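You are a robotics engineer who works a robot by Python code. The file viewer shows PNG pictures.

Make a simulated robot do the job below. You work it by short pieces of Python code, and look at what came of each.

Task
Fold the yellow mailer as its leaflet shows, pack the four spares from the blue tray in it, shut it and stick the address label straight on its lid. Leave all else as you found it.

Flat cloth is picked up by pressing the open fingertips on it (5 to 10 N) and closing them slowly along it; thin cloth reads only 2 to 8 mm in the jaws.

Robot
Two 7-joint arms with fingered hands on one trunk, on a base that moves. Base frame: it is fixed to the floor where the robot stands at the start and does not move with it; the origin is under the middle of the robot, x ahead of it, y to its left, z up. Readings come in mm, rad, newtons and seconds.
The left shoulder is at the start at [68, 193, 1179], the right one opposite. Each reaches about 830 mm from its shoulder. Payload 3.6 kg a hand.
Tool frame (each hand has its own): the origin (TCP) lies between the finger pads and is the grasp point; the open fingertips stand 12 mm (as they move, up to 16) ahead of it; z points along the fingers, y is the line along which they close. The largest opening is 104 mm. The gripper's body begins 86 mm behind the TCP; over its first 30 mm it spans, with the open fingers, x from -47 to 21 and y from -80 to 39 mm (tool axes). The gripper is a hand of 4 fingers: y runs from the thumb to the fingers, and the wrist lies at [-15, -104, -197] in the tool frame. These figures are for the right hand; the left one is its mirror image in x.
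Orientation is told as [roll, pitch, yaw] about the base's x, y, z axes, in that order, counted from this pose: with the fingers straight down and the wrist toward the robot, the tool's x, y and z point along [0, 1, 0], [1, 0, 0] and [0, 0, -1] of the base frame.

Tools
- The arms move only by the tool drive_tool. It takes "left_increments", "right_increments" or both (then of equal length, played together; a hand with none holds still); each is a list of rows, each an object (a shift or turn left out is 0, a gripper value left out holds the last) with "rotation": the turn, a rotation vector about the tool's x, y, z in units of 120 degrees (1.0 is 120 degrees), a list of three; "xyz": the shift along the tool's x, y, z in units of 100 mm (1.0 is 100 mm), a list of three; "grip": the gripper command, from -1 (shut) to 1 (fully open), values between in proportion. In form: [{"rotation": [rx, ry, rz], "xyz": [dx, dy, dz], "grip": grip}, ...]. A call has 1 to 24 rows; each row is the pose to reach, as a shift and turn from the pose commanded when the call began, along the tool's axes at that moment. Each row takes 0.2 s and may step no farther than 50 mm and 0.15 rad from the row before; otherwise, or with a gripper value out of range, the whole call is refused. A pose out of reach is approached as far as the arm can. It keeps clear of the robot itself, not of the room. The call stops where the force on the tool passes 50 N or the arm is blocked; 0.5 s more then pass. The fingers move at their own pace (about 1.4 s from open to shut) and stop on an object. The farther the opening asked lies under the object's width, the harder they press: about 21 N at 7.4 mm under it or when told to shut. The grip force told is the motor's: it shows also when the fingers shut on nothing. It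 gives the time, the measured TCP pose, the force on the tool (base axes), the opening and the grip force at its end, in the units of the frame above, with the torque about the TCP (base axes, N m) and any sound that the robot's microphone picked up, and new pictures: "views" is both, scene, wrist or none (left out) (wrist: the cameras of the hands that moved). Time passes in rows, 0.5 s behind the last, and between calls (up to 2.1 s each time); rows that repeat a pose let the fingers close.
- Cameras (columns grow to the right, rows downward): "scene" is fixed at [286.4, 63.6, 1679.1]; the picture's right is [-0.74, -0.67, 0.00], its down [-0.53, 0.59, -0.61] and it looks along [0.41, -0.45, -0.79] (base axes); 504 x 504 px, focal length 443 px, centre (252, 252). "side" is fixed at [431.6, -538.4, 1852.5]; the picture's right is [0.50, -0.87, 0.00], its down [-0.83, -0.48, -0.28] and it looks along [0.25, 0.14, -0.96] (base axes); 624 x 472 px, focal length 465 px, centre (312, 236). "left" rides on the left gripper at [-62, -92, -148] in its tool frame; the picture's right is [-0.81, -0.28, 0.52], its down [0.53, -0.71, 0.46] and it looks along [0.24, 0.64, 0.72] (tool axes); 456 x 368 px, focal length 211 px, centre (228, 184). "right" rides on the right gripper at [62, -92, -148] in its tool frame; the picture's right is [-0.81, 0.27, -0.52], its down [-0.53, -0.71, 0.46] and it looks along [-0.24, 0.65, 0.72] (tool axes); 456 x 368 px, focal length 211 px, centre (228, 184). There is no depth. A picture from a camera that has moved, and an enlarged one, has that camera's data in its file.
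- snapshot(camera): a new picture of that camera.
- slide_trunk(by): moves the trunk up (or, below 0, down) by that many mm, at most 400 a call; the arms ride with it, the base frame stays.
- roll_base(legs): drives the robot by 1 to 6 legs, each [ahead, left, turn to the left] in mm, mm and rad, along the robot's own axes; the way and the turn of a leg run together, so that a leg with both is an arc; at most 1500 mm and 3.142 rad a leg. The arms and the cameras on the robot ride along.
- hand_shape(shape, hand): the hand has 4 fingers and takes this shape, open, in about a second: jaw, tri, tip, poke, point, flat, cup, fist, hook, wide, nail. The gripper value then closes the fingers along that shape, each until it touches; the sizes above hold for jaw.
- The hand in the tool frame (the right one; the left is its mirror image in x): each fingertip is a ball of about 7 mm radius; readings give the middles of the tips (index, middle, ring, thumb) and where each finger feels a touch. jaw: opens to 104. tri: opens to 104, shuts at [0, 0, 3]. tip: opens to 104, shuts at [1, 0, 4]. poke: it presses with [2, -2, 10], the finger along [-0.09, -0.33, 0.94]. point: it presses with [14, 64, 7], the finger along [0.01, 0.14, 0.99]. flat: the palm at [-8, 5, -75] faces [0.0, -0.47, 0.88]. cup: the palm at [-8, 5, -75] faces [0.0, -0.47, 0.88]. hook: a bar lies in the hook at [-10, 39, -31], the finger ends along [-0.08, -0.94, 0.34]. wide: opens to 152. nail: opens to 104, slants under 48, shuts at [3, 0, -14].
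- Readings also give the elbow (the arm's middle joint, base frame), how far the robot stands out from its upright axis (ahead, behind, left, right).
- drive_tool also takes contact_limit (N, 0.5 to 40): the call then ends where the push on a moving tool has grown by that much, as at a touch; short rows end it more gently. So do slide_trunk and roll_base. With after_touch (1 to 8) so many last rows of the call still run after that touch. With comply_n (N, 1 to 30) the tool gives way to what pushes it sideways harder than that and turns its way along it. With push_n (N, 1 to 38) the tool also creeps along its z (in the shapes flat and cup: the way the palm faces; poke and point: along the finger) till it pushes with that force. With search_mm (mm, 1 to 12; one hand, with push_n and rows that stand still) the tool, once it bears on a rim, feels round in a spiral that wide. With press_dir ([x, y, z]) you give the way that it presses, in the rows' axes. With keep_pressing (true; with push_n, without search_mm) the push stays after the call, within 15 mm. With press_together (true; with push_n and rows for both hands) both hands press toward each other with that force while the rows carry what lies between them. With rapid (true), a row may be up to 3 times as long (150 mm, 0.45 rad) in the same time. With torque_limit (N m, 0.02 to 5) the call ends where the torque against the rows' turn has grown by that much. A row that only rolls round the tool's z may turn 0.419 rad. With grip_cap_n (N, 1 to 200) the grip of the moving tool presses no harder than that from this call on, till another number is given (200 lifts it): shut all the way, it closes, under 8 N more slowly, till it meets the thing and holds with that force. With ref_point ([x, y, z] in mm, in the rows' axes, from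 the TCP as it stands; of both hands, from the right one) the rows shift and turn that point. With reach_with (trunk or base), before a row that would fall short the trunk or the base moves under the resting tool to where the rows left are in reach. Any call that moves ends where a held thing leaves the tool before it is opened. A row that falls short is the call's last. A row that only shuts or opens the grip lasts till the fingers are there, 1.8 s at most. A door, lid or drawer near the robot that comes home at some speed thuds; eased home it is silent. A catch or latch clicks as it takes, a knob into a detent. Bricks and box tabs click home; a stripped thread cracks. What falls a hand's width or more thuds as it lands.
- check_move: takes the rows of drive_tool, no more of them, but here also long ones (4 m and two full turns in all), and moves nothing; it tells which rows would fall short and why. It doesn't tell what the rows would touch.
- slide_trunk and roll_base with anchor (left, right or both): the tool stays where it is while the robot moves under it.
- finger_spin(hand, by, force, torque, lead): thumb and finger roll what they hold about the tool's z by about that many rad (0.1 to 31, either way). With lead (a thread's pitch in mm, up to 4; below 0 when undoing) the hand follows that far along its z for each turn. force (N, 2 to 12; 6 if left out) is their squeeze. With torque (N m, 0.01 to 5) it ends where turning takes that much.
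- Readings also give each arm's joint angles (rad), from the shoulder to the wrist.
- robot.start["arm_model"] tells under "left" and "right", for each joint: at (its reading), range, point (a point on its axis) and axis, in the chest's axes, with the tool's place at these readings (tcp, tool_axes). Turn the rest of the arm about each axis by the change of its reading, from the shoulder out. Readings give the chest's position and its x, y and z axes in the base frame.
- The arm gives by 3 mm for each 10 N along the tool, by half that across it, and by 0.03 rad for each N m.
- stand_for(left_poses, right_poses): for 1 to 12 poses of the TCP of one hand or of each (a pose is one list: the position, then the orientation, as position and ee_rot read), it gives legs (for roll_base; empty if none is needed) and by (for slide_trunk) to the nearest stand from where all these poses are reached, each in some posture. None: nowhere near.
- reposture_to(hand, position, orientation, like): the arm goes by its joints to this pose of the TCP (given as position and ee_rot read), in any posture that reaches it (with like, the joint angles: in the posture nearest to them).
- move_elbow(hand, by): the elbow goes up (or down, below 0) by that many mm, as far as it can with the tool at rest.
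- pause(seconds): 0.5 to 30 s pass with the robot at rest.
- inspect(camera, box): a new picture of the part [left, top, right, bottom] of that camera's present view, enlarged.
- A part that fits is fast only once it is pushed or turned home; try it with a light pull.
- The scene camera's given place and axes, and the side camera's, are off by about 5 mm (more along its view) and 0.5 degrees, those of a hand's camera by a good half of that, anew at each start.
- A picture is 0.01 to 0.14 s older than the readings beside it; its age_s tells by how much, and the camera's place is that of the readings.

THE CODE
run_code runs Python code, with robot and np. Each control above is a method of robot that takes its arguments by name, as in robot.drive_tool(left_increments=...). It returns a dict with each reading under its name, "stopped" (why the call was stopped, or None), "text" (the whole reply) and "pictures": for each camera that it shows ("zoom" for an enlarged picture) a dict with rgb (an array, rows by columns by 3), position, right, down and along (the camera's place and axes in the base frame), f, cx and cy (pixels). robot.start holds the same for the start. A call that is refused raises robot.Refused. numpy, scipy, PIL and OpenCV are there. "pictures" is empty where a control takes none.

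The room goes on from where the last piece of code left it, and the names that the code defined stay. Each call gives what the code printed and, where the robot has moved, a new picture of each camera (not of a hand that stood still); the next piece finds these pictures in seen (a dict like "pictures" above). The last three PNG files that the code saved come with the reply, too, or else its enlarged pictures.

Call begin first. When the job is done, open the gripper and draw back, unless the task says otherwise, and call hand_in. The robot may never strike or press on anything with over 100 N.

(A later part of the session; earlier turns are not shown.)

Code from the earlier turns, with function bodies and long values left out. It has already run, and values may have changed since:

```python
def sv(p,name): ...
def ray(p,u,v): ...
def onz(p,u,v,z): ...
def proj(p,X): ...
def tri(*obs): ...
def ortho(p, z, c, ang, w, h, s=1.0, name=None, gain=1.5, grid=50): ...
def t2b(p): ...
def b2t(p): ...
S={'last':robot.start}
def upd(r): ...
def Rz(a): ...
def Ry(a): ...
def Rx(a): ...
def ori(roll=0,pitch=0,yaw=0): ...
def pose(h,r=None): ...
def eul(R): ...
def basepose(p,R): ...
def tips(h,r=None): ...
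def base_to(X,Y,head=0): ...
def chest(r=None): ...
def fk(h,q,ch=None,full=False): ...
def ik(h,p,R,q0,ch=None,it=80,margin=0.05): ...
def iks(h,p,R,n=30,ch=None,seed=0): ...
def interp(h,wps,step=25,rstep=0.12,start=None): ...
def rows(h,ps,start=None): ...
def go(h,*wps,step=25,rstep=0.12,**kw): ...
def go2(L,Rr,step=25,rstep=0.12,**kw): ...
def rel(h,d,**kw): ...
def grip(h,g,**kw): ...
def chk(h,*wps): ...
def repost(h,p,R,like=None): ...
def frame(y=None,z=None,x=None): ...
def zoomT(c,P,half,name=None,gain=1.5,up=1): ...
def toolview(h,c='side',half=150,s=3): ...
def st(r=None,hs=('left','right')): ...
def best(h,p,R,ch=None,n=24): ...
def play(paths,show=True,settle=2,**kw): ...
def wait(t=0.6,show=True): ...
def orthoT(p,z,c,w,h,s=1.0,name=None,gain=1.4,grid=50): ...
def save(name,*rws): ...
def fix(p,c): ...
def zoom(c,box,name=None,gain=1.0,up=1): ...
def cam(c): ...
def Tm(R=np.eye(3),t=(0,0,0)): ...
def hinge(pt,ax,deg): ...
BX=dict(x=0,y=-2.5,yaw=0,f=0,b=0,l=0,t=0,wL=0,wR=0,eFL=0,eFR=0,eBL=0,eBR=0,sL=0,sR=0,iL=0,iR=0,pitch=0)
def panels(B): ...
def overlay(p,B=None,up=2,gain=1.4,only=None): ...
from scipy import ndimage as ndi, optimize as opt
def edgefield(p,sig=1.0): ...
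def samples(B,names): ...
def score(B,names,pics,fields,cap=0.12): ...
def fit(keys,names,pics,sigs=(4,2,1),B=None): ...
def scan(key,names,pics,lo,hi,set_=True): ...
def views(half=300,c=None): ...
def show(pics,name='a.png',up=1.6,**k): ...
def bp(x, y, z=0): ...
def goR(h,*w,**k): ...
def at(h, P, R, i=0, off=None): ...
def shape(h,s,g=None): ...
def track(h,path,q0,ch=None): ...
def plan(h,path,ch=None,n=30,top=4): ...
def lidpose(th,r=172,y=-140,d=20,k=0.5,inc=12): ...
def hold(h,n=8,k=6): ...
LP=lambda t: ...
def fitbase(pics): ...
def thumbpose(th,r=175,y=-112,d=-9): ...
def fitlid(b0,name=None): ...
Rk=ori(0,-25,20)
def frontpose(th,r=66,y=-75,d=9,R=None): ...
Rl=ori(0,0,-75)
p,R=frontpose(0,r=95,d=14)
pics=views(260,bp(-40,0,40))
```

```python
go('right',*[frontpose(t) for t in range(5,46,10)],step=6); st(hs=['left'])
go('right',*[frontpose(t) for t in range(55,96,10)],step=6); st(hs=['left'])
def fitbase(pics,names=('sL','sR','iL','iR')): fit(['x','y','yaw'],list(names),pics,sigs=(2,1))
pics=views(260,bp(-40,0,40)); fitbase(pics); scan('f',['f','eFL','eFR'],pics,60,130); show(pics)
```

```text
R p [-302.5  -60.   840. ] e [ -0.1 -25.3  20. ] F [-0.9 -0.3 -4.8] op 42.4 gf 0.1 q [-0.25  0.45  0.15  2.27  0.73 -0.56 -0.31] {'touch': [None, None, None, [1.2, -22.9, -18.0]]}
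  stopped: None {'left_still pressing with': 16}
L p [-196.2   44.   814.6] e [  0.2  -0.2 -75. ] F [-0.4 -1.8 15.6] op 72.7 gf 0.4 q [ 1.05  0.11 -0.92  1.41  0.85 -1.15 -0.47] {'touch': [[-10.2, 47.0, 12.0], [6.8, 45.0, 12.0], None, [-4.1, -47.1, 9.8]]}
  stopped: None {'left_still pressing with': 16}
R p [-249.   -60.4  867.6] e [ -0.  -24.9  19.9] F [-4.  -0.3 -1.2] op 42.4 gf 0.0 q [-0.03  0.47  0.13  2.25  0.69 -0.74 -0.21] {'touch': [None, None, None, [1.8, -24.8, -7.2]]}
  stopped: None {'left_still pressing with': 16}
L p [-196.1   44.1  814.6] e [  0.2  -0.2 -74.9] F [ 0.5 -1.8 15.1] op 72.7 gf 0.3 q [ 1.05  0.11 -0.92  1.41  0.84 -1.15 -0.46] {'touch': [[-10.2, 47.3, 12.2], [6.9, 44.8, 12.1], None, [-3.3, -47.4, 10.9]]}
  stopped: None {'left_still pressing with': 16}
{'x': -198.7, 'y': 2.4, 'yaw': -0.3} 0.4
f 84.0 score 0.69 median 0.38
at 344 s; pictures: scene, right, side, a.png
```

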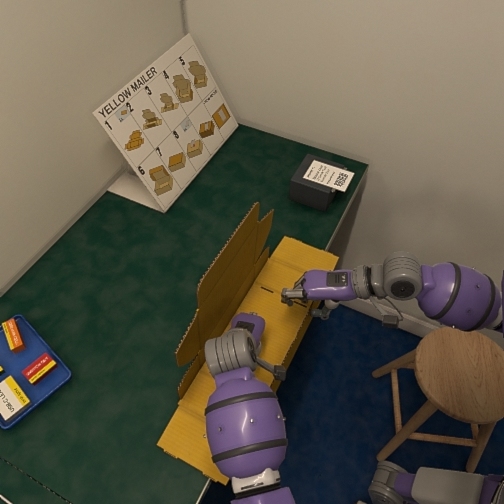

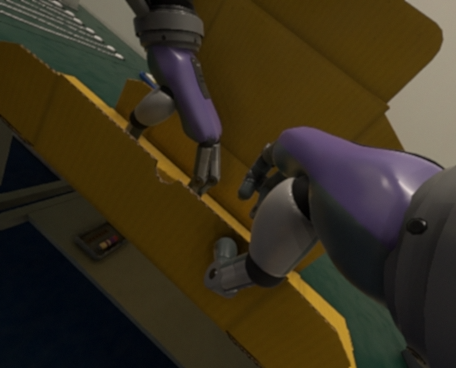

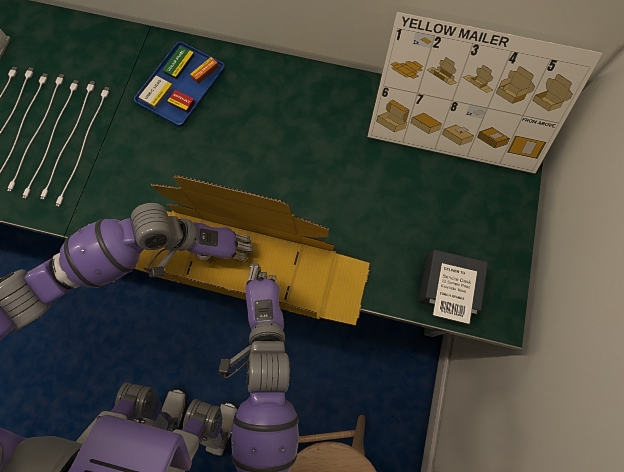

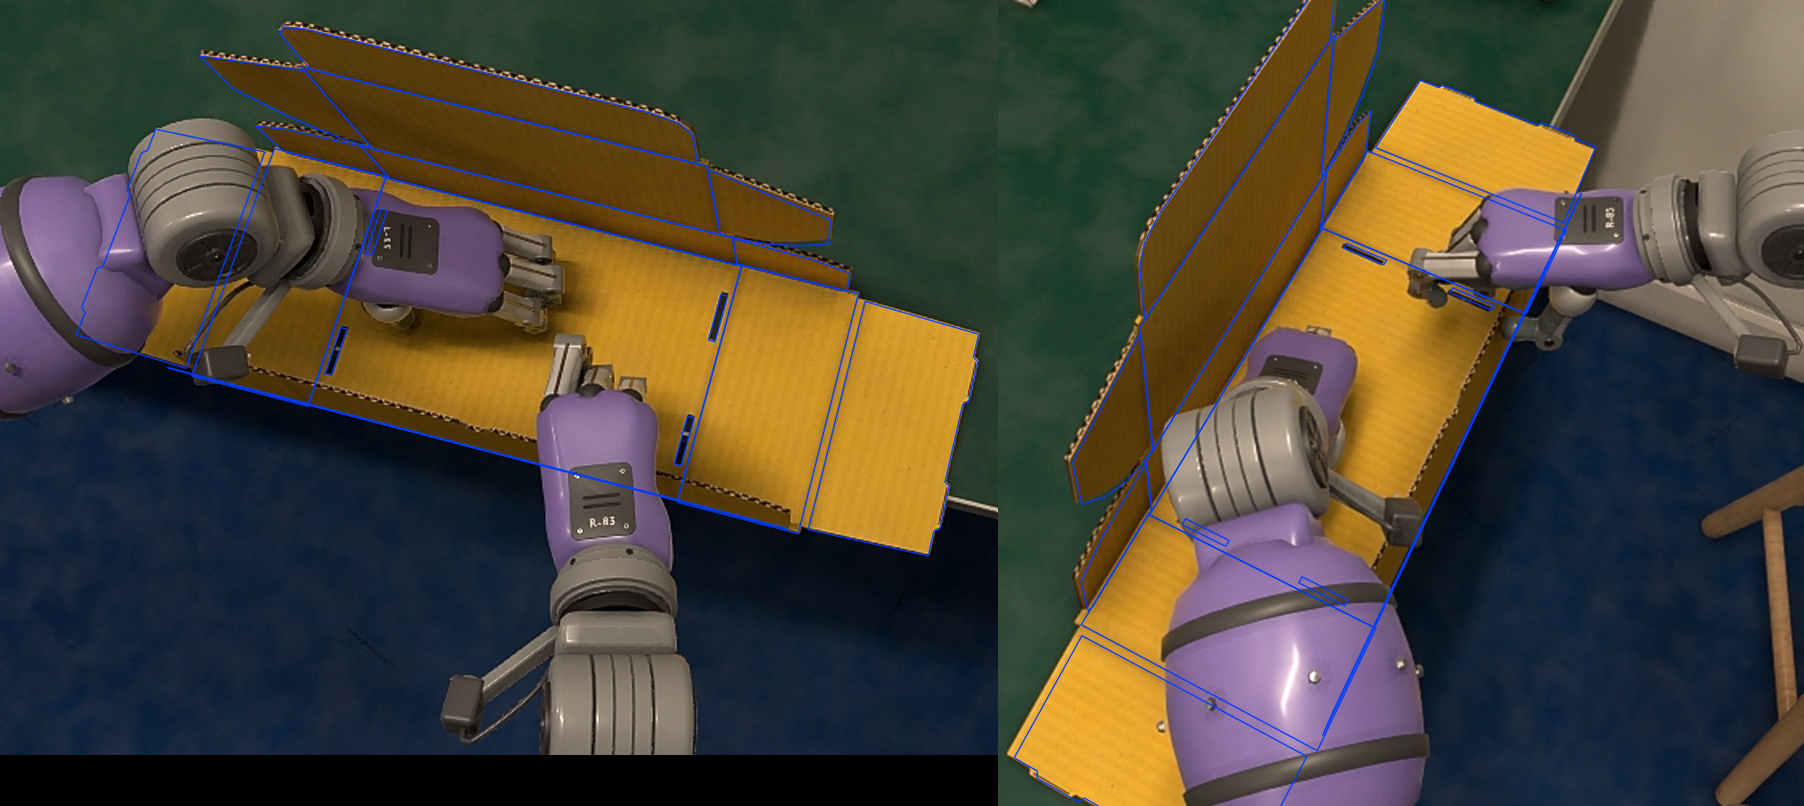

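```python
def texfield(p):
    a=np.log(np.asarray(p['rgb']).astype(float)[...,0]+12)
    hxx=ndi.gaussian_filter(a,0.9,order=(0,2));hyy=ndi.gaussian_filter(a,0.9,order=(2,0));hxy=ndi.gaussian_filter(a,0.9,order=(1,1))
    l=np.abs(np.abs(hxx+hyy)/2-np.sqrt((hxx-hyy)**2/4+hxy**2))   # smaller curvature: dashes, not lines
    return ndi.gaussian_filter(l,1.0)
def tscore(B,names,pics,fs):
    A,D=samples(B,names); s=0
    for p,f in zip(pics,fs):
        q=proj(p,t2b(A)); s+=np.tanh(ndi.map_coordinates(f,[q[:,1]-.5,q[:,0]-.5],order=1)/0.04).mean()
    return s/len(pics)
def tscan(key,names,pics,lo,hi):
    fs=[texfield(p) for p in pics]; a=np.arange(lo,hi+.1,0.5)
    s=np.array([tscore({**BX,key:v},names,pics,fs) for v in a]); i=s.argmax(); BX[key]=float(a[i])
    print(key,a[i],'score',round(s[i],2),'median',round(np.median(s),2))
tscan('f',['f','eFL','eFR'],pics,60,130); tscan('b',['t','wL','wR'],pics,80,100)
go('right',*[frontpose(t,y=-85) for t in (100,108,115)],step=6); wait(0.6)
pics=views(260,bp(-40,0,40)); tscan('f',['f','eFL','eFR'],pics,90,135); show(pics)
go('right',*[frontpose(t,y=-85) for t in (105,95,85,75,70)],step=6); wait(0.6,False)
pics=views(260,bp(-40,0,40)); tscan('f',['f','eFL','eFR'],pics,70,110); show(pics,'b.png')
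```

```text
f 93.5 score 0.48 median 0.23
b 92.5 score 0.57 median 0.13
R p [-229.5  -72.1  865.8] e [ -0.  -24.9  19.9] F [-3.1  1.3  0.9] op 42.7 gf 0.0 q [ 0.04  0.5   0.12  2.18  0.72 -0.73 -0.22] {'touch': [None, None, None, [0.4, -24.3, -7.4]]}
  stopped: None {'left_still pressing with': 16}
L p [-196.1   44.2  814.6] e [  0.2  -0.2 -74.9] F [ 0.8 -1.9 15.4] op 72.8 gf 0.1 q [ 1.05  0.11 -0.92  1.41  0.84 -1.15 -0.46] {'touch': [[-10.3, 47.1, 11.8], [7.1, 45.1, 11.7], None, [-4.1, -47.1, 10.8]]}
R p [-229.4  -72.1  865.7] e [ -0.  -24.9  19.9] F [-3.5  0.3  0.6] op 42.7 gf 0.0 q [ 0.04  0.5   0.12  2.18  0.72 -0.73 -0.22] {'touch': [None, None, None, [0.1, -23.4, -7.3]]}
  stopped: None {'left_still pressing with': 16}
f 114.0 score 0.38 median 0.17
R p [-279.1  -69.9  855.8] e [  0.  -24.8  19.9] F [-0.2  0.2 -0.1] op 42.3 gf 0.1 q [-0.16  0.5   0.17  2.27  0.74 -0.64 -0.25] 
  stopped: None {'left_still pressing with': 16}
f 76.0 score 0.5 median 0.19
at 350 s; pictures: scene, right, side, a.png, b.png
```

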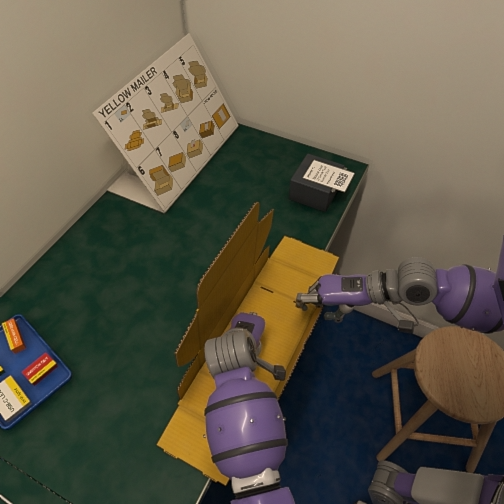

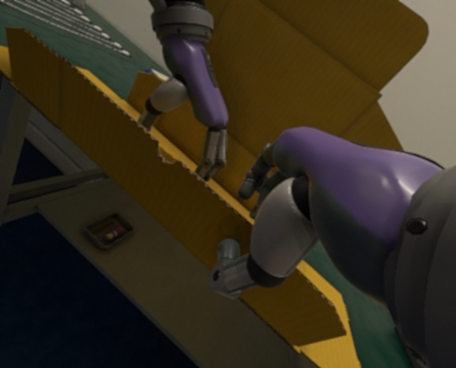

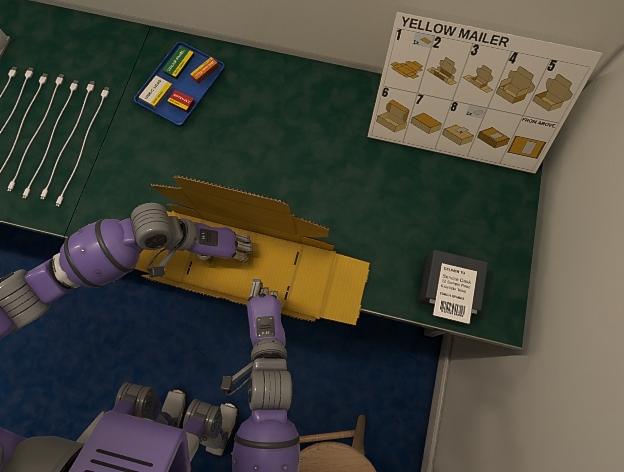

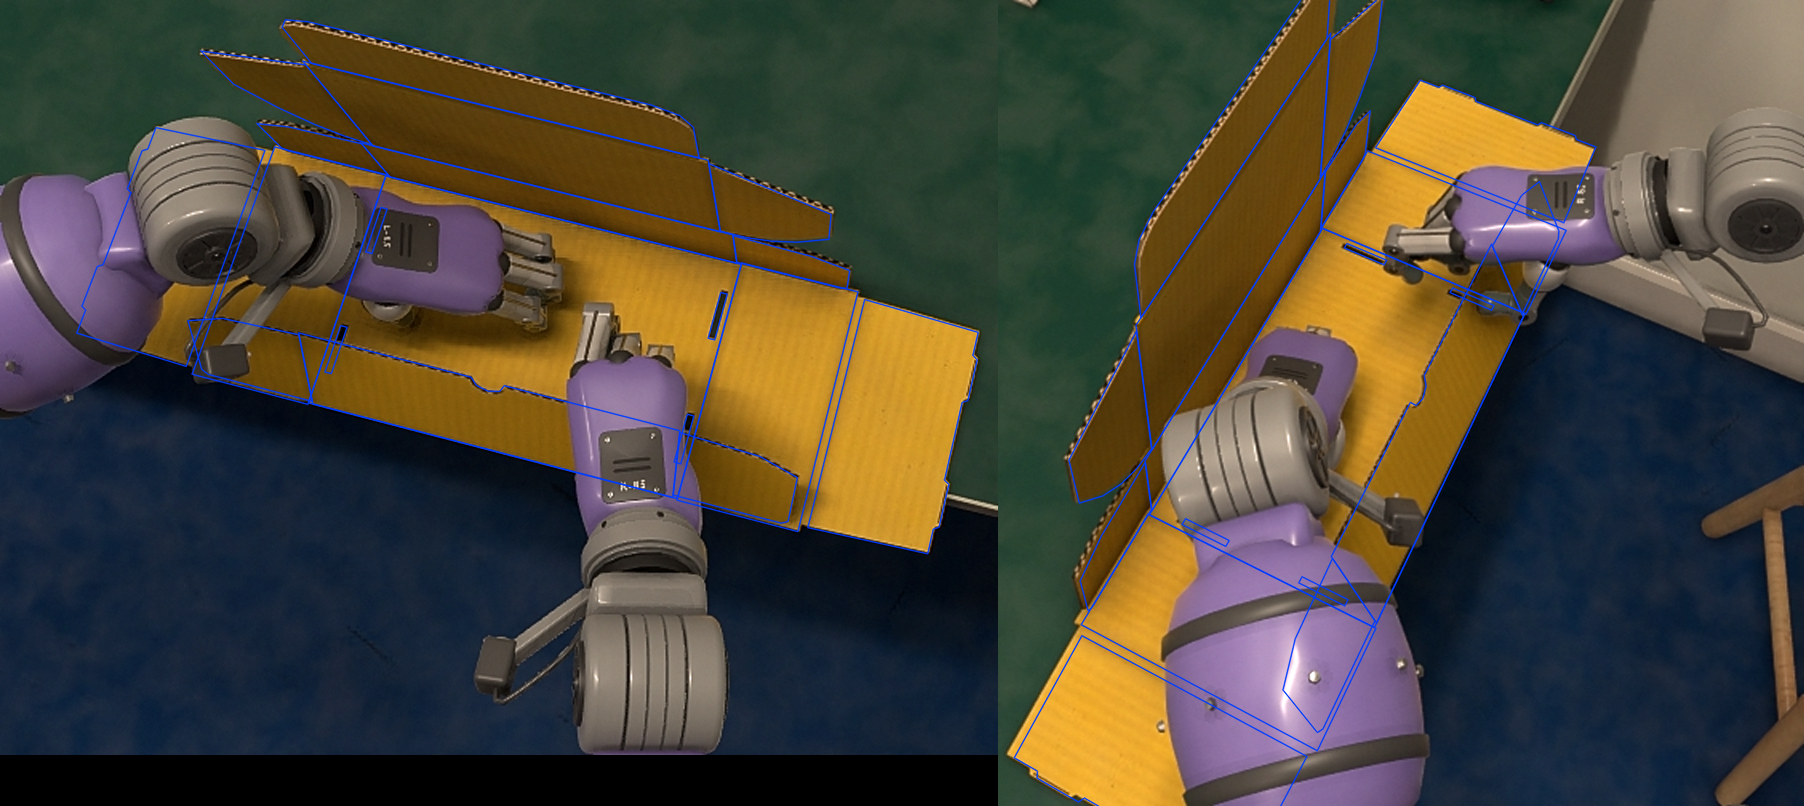

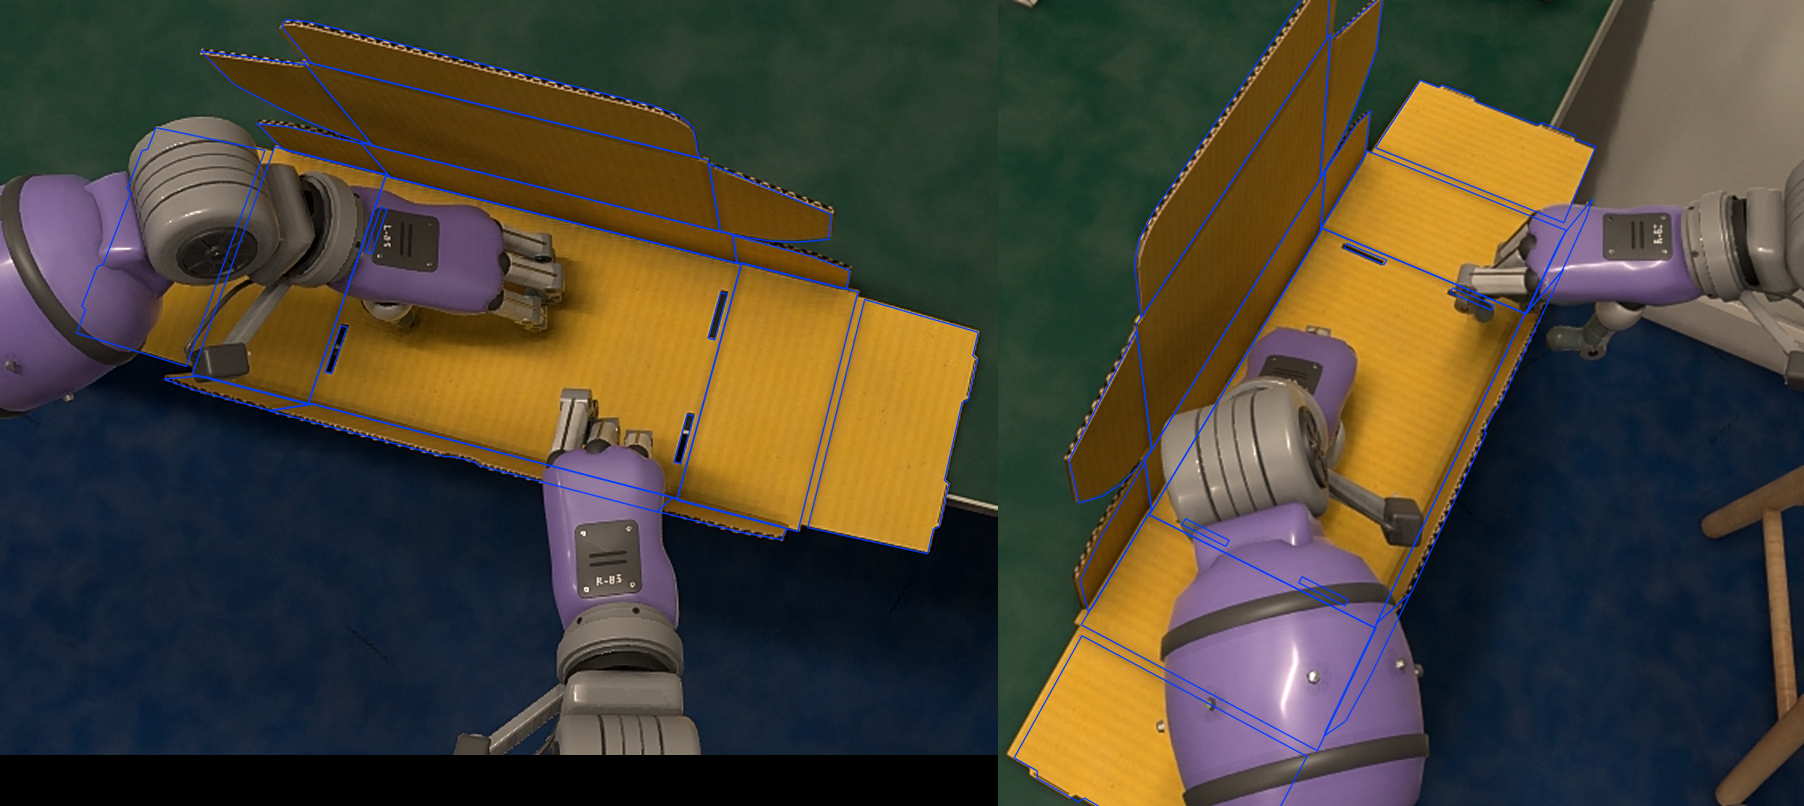

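```python
go('right',*[frontpose(t,y=-85) for t in (80,90,100,110,120,128)],step=6); wait(0.6)
pics=views(260,bp(-40,0,40)); tscan('f',['f','eFL','eFR'],pics,100,140); show(pics)
go('right',*[frontpose(t,y=-85) for t in (118,105,95,85,75,70)],step=6); wait(0.6,False)
pics=views(260,bp(-40,0,40)); tscan('f',['f','eFL','eFR'],pics,70,110); show(pics,'b.png')
```

```text
R p [-214.3  -71.1  860.3] e [ -0.  -25.3  20. ] F [-4.3  0.3  0.4] op 41.7 gf 0.1 q [ 0.09  0.51  0.09  2.12  0.73 -0.72 -0.23] {'touch': [None, None, None, [-1.9, -23.4, -6.6]]}
  stopped: None {'left_still pressing with': 16}
L p [-196.1   44.2  814.6] e [  0.4  -0.3 -74.9] F [ 0.9 -1.7 14.9] op 73.0 gf 0.1 q [ 1.05  0.11 -0.92  1.41  0.84 -1.15 -0.47] {'touch': [[-9.6, 47.1, 11.4], [7.1, 44.8, 12.5], None, [-4.7, -47.1, 10.7]]}
R p [-214.1  -71.1  860.4] e [ -0.  -25.3  20. ] F [-4.2  0.1  0.3] op 41.6 gf 0.0 q [ 0.09  0.51  0.09  2.12  0.73 -0.72 -0.23] {'touch': [None, None, None, [-2.0, -22.7, -7.4]]}
  stopped: None {'left_still pressing with': 16}
f 129.0 score 0.33 median 0.18
R p [-280.5  -71.4  860.9] e [  0.3 -24.9  19.8] F [ 0.  -0.3  0.2] op 41.7 gf 0.0 q [-0.17  0.5   0.18  2.28  0.74 -0.64 -0.24] 
  stopped: None {'left_still pressing with': 16}
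f 89.5 score 0.53 median 0.25
at 357 s; pictures: scene, right, side, a.png, b.png
```

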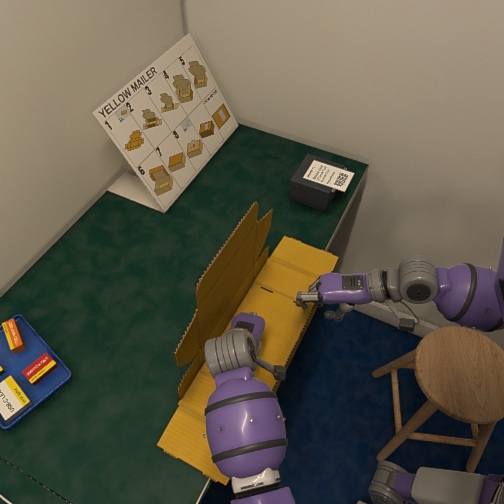

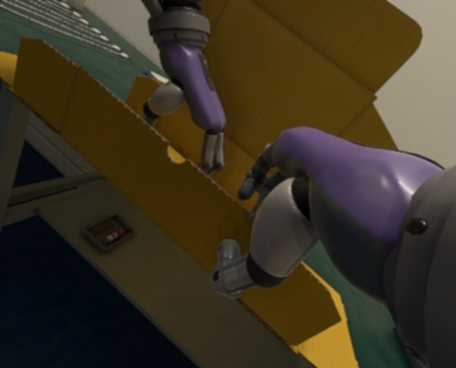

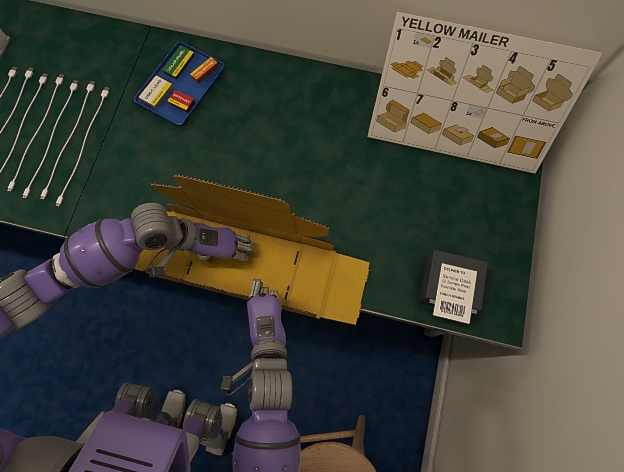

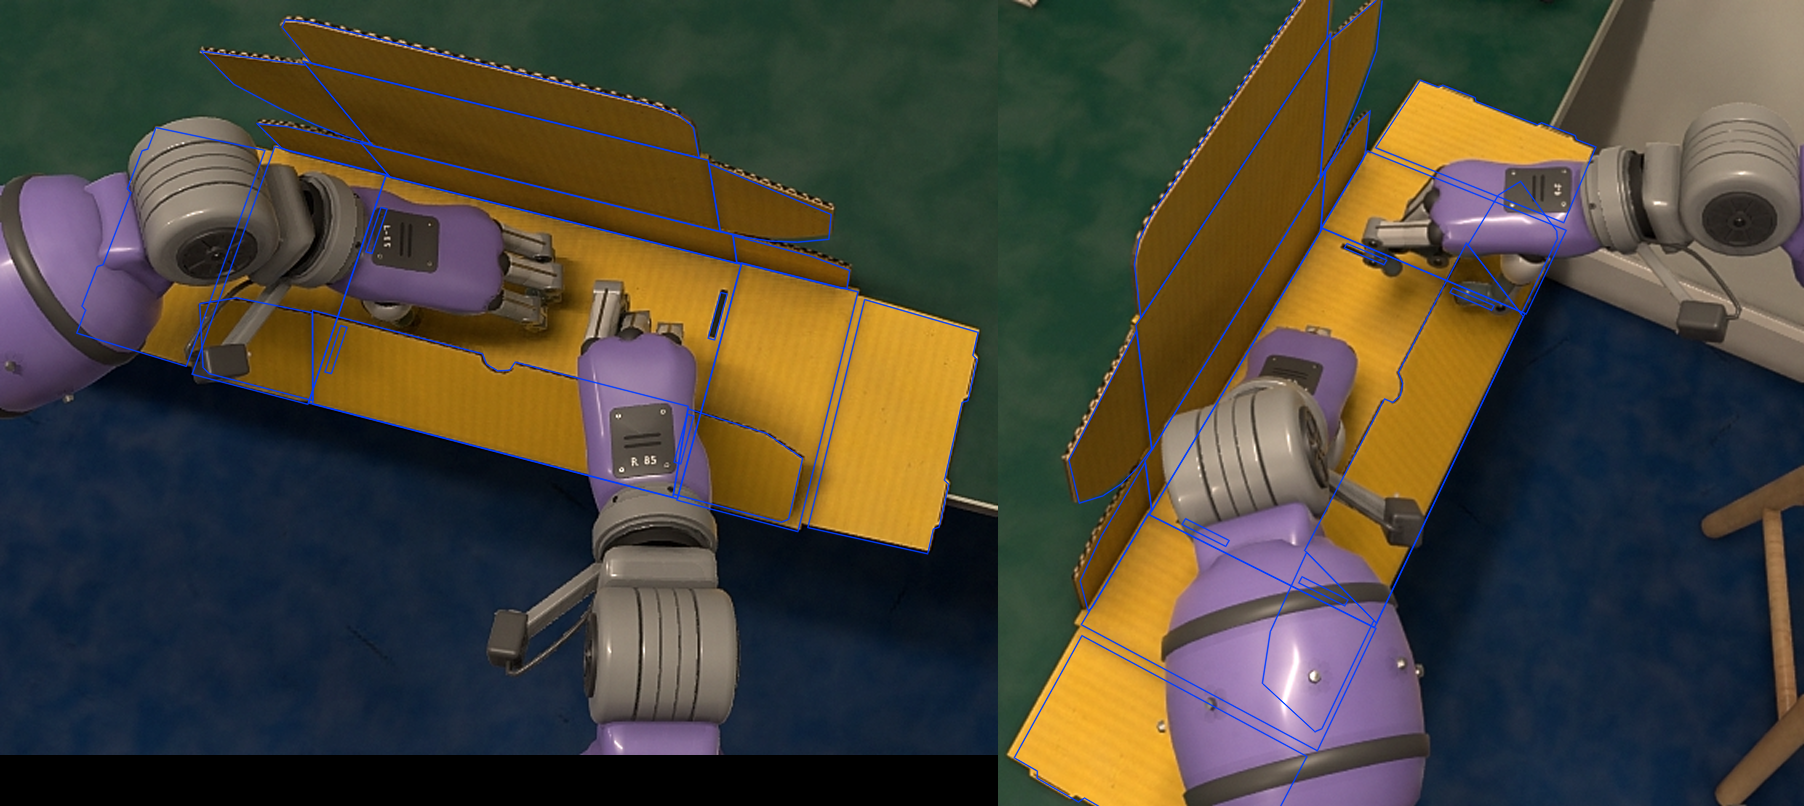

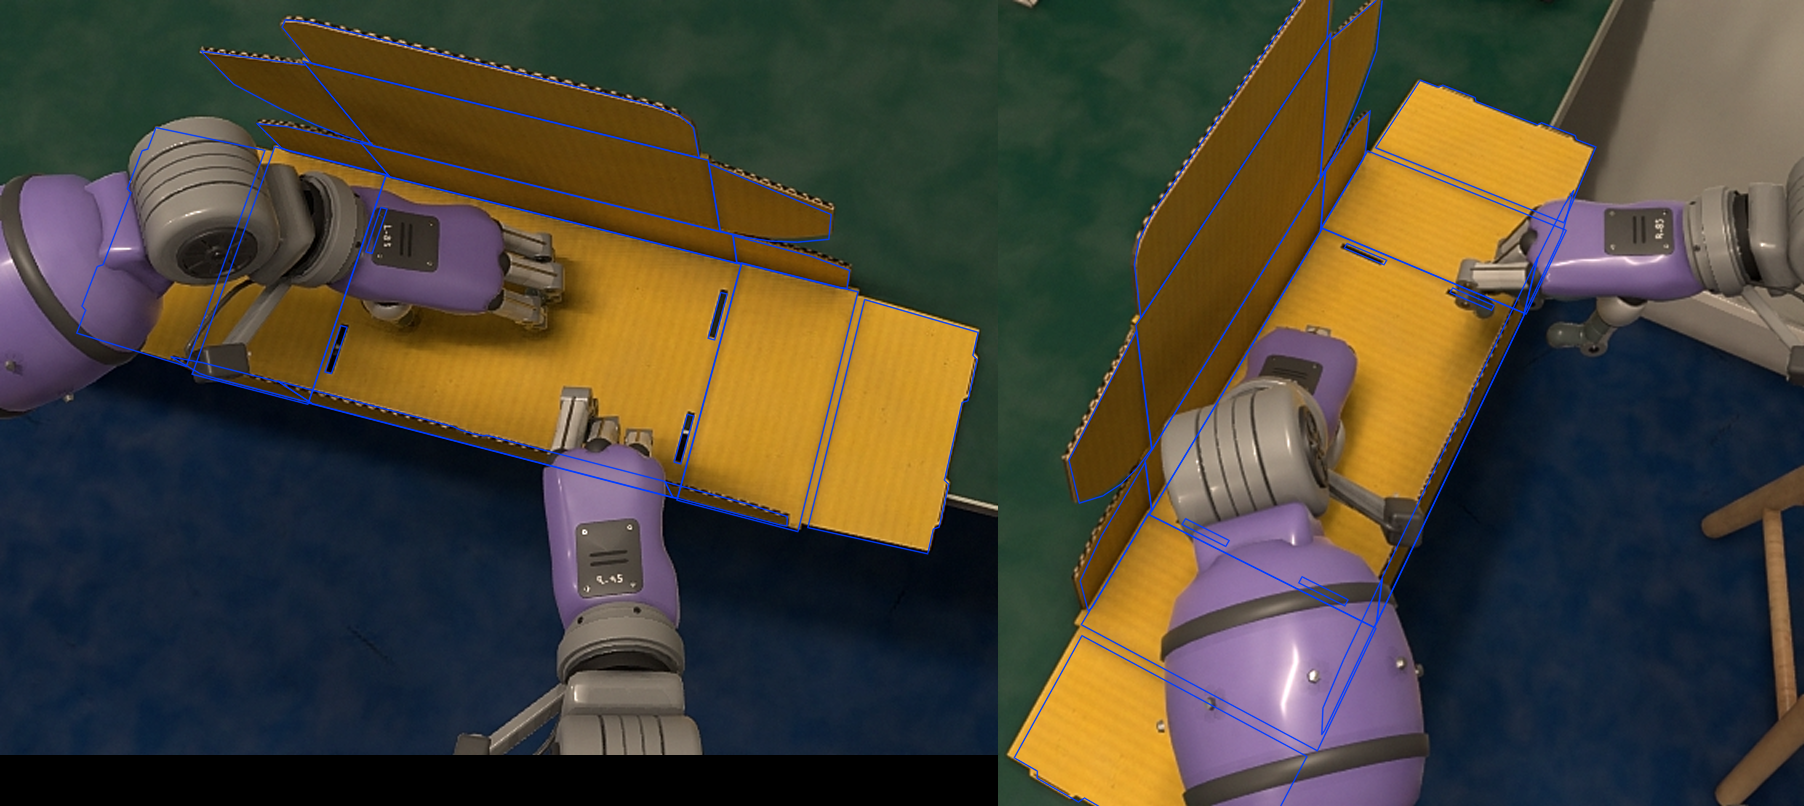

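```python
p,R=pose('right'); go('right',(p+[-15,0,0],R),(p+[-25,-40,70],R))
def handcaps(shp,g=1):
    a=(1-g)/2; L=lambda o,c:np.array(o,float)*(1-a)+np.array(c,float)*a
    C=[]
    def chain(n,pts,rs):
        for i in range(len(pts)-1): C.append((n+str(i),np.array(pts[i],float),np.array(pts[i+1],float),rs[i],rs[i+1]))
    for x in(-29,-12,4): chain('palm',[(x,-42,-120),(x,17,-85)],[20,18])
    chain('wrist',[(-15,-66,-146),(-15,-104,-197)],[38,45]); chain('drum',[(-15,-104,-197),(-15,-104,-198)],[72,72])
    chain('cam',[(10,-88,-175),(66,-100,-158)],[12,26])
    I=[(8,30,-73),L((7,47,-29),(6,19,-28)),L((6.5,54,-6),(6,10,-5)),L((6,58,3),(6,4,3.5))]
    M=[(-11,32,-80),L((-11,57,-44),(-11,28,-33)),L((-11,58,-16),(-11,12,-10)),L((-11,59,4),(-11,3,4))]
    G=[(-30,27,-74),L((-29,50,-34),(-28,20,-30)),L((-28,56,-10),(-28,10,-8)),L((-28,59,0),(-27,4,0))]
    T=[(2,-27,-82),L((0,-42,-50),(0,-29,-48)),L((0,-53,-16),(0,-16,-13)),L((0,-59,2),(0,-6,3))]
    if shp in('tip','nail','point','poke'):
        M=[M[0],(-10,27,-33),(-9,-2,-34),(-9,-4,-46)]; G=[G[0],(-27,18,-34),(-25,-4,-40),(-25,-6,-56)]
    if shp=='nail':
        a=(-0.2-g)/0.8
        I=[I[0],L((3,55,-38),(4,39,-29)),L((2,43,-17),(4,21,-11)),L((1,28,-14),(4,4,-13))]
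        T=[T[0],L((0,-48,-57),(1,-45,-55)),L((0,-52,-20),(2,-30,-19)),L((0,-29,-14),(2,-7,-14))]
    if shp=='point': I=[I[0],(12,55,-31),(13,63,-7),(14,64,0)]; T=[T[0],(14,-8,-44),(17,18,-23),(19,34,-20)]
    if shp=='poke': I=[I[0],(4,16,-29),(3,5,-7),(2,-1,4)]; T=[T[0],(8,-37,-47),(11,-12,-19),(14,4,-32)]
    if shp=='flat':
        I=[I[0],(10,68,-43),(11,86,-28),(11,96,-23)];M=[M[0],(-11,70,-52),(-11,92,-32),(-11,106,-20)];G=[G[0],(-31,66,-44),(-32,86,-28),(-32,95,-21)];T=[(12,-24,-84),(28,5,-66),(38,36,-52),(42,56,-47)]
    chain('I',I,[11,10,8.5,7.5]);chain('M',M,[11,10,8.5,7.5]);chain('G',G,[11,10,8.5,7.5]);chain('T',T,[18,15,9.5,8])
    return C
_HP={}
def handpts(h,shp,g=1):
    k=(h,shp,round(g,2))
    if k not in _HP:
        P=[];r=[];N=[]
        for n,a,b,ra,rb in handcaps(shp,g):
            m=max(2,int(np.linalg.norm(b-a)/5)+1); t=np.linspace(0,1,m)
            P.append(a+(b-a)*t[:,None]); r.append(ra+(rb-ra)*t); N+=[n]*m
        P=np.vstack(P)*([-1,1,1] if h=='left' else [1,1,1]); _HP[k]=(P,np.concatenate(r),np.array(N))
    return _HP[k]
def polydist(P,pts,M):
    Mi=np.linalg.inv(M); Q=P@Mi[:3,:3].T+Mi[:3,3]; V=(pts@Mi[:3,:3].T+Mi[:3,3])[:,:2]
    A=V;Bv=np.roll(V,-1,0); E=Bv-A; q=Q[:,None,:2]-A
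    t=np.clip((q*E).sum(-1)/(E*E).sum(-1),0,1); d=np.linalg.norm(q-t[...,None]*E,axis=-1).min(1)
    y=Q[:,1:2]; cr=((A[:,1]>y)!=(Bv[:,1]>y))&(Q[:,0:1]<A[:,0]+(y-A[:,1])*E[:,0]/(E[:,1]+1e-12))
    d[cr.sum(1)%2==1]=0
    return np.hypot(d,Q[:,2])-1.3
def clear(h,shp,g,ps,B=None,skip=(),other=None):
    P,r,N=handpts(h,shp,g); W=ps[0]+P@ps[1].T; out={}
    for n,(pts,M) in panels(B or BX).items():
        if n.startswith('slot'): continue
        d=polydist(W,pts,M)-r
        for pn,part in skip:
            if pn==n: d=np.where(np.char.startswith(N,part),99,d)
        i=d.argmin(); out[n]=(d[i],N[i])
    d=np.where(W[:,0]>-236,W[:,2]-800,np.hypot(W[:,0]+236,np.maximum(W[:,2]-800,0)))-r; i=d.argmin(); out['table']=(d[i],N[i])
    if other is not None:
        P2,r2,N2=handpts(*other[:3]); W2=other[3][0]+P2@other[3][1].T
        D=np.linalg.norm(W[:,None]-W2[None],axis=-1)-r[:,None]-r2[None]; i,j=np.unravel_index(D.argmin(),D.shape); out['other']=(D[i,j],N[i]+'-'+N2[j])
    return out
def clearpath(h,shp,g,items,skip=(),other=None,k=5,show=True):
    best={}
    for i,(ps,dB) in enumerate(items):
        for n,(d,part) in clear(h,shp,g,ps,{**BX,**dB},skip,other).items():
            if n not in best or d<best[n][0]: best[n]=(d,part,i)
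    o=sorted(best.items(),key=lambda a:a[1][0])
    if show: print('  ',' '.join(f'{n}:{d:.0f}({p}@{i})' for n,(d,p,i) in o[:k]))
    return o
def earpose(h,front,phi,R,r=55,z=52,d=9,off=(6,58,3)):
    s=1 if h=='left' else -1; f=1 if front else -1; t=np.radians(phi)
    u=np.array([f*np.sin(t),s*np.cos(t)]); n=np.array([-f*np.cos(t),s*np.sin(t)])
    q=np.array([-80*f,120.5*s])+r*u+d*n
    return at(h,bp(q[0],q[1],z),R,off=np.array(off)*[-s,1,1])
oth=('left','jaw',0.45,pose('left'))
for front in(True,False):
    key='eFR' if front else 'eBR'; print(key)
    for e in [(0,0,45),(0,15,45),(0,20,70),(-15,20,20),(-20,25,0),(-15,15,40),(0,20,90)]:
        print(e,end='')
        clearpath('right','tip',1,[(earpose('right',front,a,ori(*e),z=48),{key:max(a,0)}) for a in range(-10,135,12)],skip=[(key,'I2'),(key,'I1')],other=oth)
```

```text
R p [-302.8 -113.6  931. ] e [  0.5 -24.9  19.8] F [-0.2 -0.2  0.1] op 41.7 gf 0.0 q [-0.33  0.64  0.48  2.44  0.97 -0.71 -0.18] 
  stopped: None {'left_still pressing with': 16}
eFR
(0, 0, 45)   eFR:0(I0@12) f:17(M1@12) base:40(I2@9) sR:40(I2@2) table:43(I2@6)
(0, 15, 45)   eFR:2(I0@12) f:25(M1@12) base:40(I2@9) sR:40(I2@2) table:43(I2@6)
(0, 20, 70)   eFR:2(I0@7) f:35(I0@12) base:40(I2@9) sR:40(I2@2) table:43(I2@6)
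(-15, 20, 20)   eFR:-3(I0@7) f:19(M1@12) base:40(I2@9) sR:40(I2@2) table:43(I2@6)
(-20, 25, 0)   eFR:-4(I0@3) f:23(M1@12) base:40(I2@9) sR:40(I2@2) table:43(I2@6)
(-15, 15, 40)   eFR:-3(I0@10) f:18(M1@12) base:40(I2@9) sR:40(I2@2) table:43(I2@6)
(0, 20, 90)   eFR:2(I0@9) t:30(drum0@12) f:34(I0@12) wR:35(palm0@9) base:40(I2@9)
eBR
(0, 0, 45)   eBR:2(I0@1) wR:4(palm0@0) eFR:18(T2@10) l:31(G0@12) b:35(I2@12)
(0, 15, 45)   wR:-11(palm0@2) eBR:4(I0@1) l:10(palm0@12) eFR:26(T2@10) b:33(G0@12)
(0, 20, 70)   wR:-17(palm0@4) l:-10(palm0@12) eBR:3(I0@12) t:6(drum0@12) b:16(G0@12)
(-15, 20, 20)   wR:-20(palm0@0) eBR:-1(I0@4) eFR:9(T2@10) f:13(T2@12) t:15(drum0@0)
(-20, 25, 0)   t:-35(drum0@0) wR:-21(palm0@0) l:-3(wrist0@0) eBR:-2(I0@6) f:14(T2@10)
(-15, 15, 40)   wR:-18(palm0@0) eBR:-2(I0@1) eFR:19(T2@10) l:24(G0@12) b:35(I2@12)
(0, 20, 90)   wR:-21(palm0@12) l:-16(palm0@12) t:-7(drum0@12) eBR:3(I0@12) b:10(G0@12)
at 359 s; pictures: scene, right, side
```

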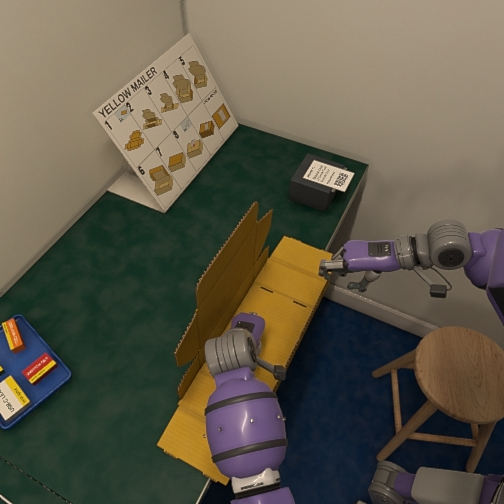

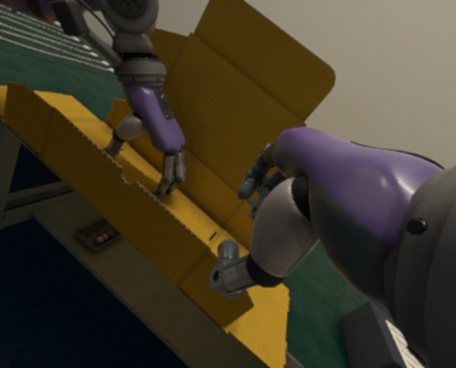

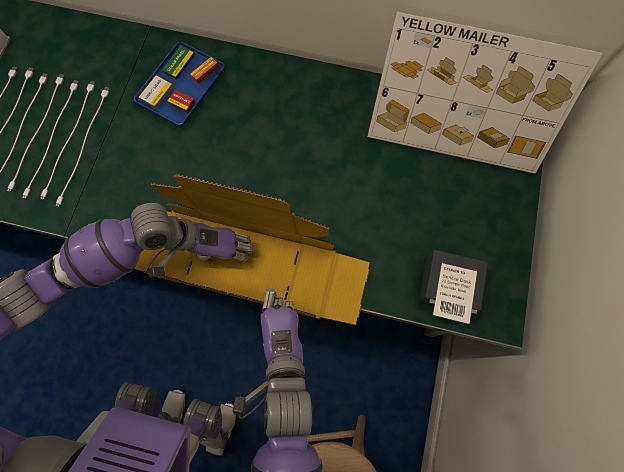

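```python
shape('right','tip',1); print(S['last']['right_fingertips'])
Re=ori(0,20,70)
E=lambda a,**k:earpose('right',True,a,Re,z=k.pop('z',45),**k)
print(chk('right',E(-20,z=110),*[E(a) for a in range(-20,135,25)]))
go('right',E(-20,z=110),E(-20),step=25)
go('right',*[E(a) for a in range(-5,121,12)]+[E(120)],step=7); wait(0.6)
pics=views(160,bp(-30,-110,40)); tscan('eFR',['eFR'],pics,90,140); tscan('f',['f','eFL'],pics,70,110); show(pics)
go('right',*[E(a) for a in range(110,55,-12)],step=8); wait(0.5,False)
pics=views(160,bp(-30,-110,40)); tscan('eFR',['eFR'],pics,50,110); tscan('f',['f','eFL'],pics,70,110); show(pics,'b.png')
```

```text
[[0.1, 58.1, 1.9], [-8.9, -3.5, -47.7], [-24.8, -7.3, -55.4], [-0.3, -59.1, 0.7]]
every row is in reach
right fingertips at the last pose, as now bent (base frame): [[561.0, -376.0, 848.0], [567.0, -418.0, 915.0], [583.0, -419.0, 924.0], [553.0, -485.0, 889.0]]
R p [-322.8 -216.   869.5] e [ 0.  20.2 70.1] F [ 0.2  0.2 -0.6] op 93.3 gf 0.0 q [-0.5   1.68  0.4   1.96  1.69 -0.87 -0.88] 
  stopped: None {'left_still pressing with': 16}
R p [-238.2 -153.1  869.4] e [-0.2 19.9 70. ] F [ 0.  -1.1  0.5] op 89.4 gf 0.0 q [-0.75  2.13  0.53  1.78  1.96 -0.65 -0.81] {'touch': [[9.2, 53.0, -22.0], None, None, None]}
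  stopped: None {'left_still pressing with': 16}
L p [-196.2   43.8  814.5] e [  0.3  -0.2 -74.9] F [ 0.8 -2.  15.8] op 73.6 gf 0.5 q [ 1.05  0.11 -0.92  1.41  0.84 -1.15 -0.46] {'touch': [[-10.0, 48.1, 11.6], [6.9, 43.4, 12.2], None, [-3.7, -47.6, 9.9]]}
R p [-238.4 -153.4  869.2] e [-0.1 19.9 70. ] F [ 0.4 -1.   0.1] op 88.2 gf 0.0 q [-0.75  2.13  0.53  1.78  1.96 -0.65 -0.82] {'touch': [[8.1, 52.0, -22.8], None, None, None]}
  stopped: None {'left_still pressing with': 16}
eFR 113.5 score 0.4 median 0.19
f 89.5 score 0.35 median 0.09
R p [-247.7 -203.8  871.3] e [-0.1 20.1 70.1] F [-0.6 -0.2  0. ] op 97.6 gf 0.1 q [-0.73  2.    0.53  1.72  1.99 -0.74 -0.98] 
  stopped: None {'left_still pressing with': 16}
eFR 79.5 score 0.44 median 0.16
f 87.0 score 0.36 median 0.09
at 374 s; pictures: scene, right, side, a.png, b.png
```

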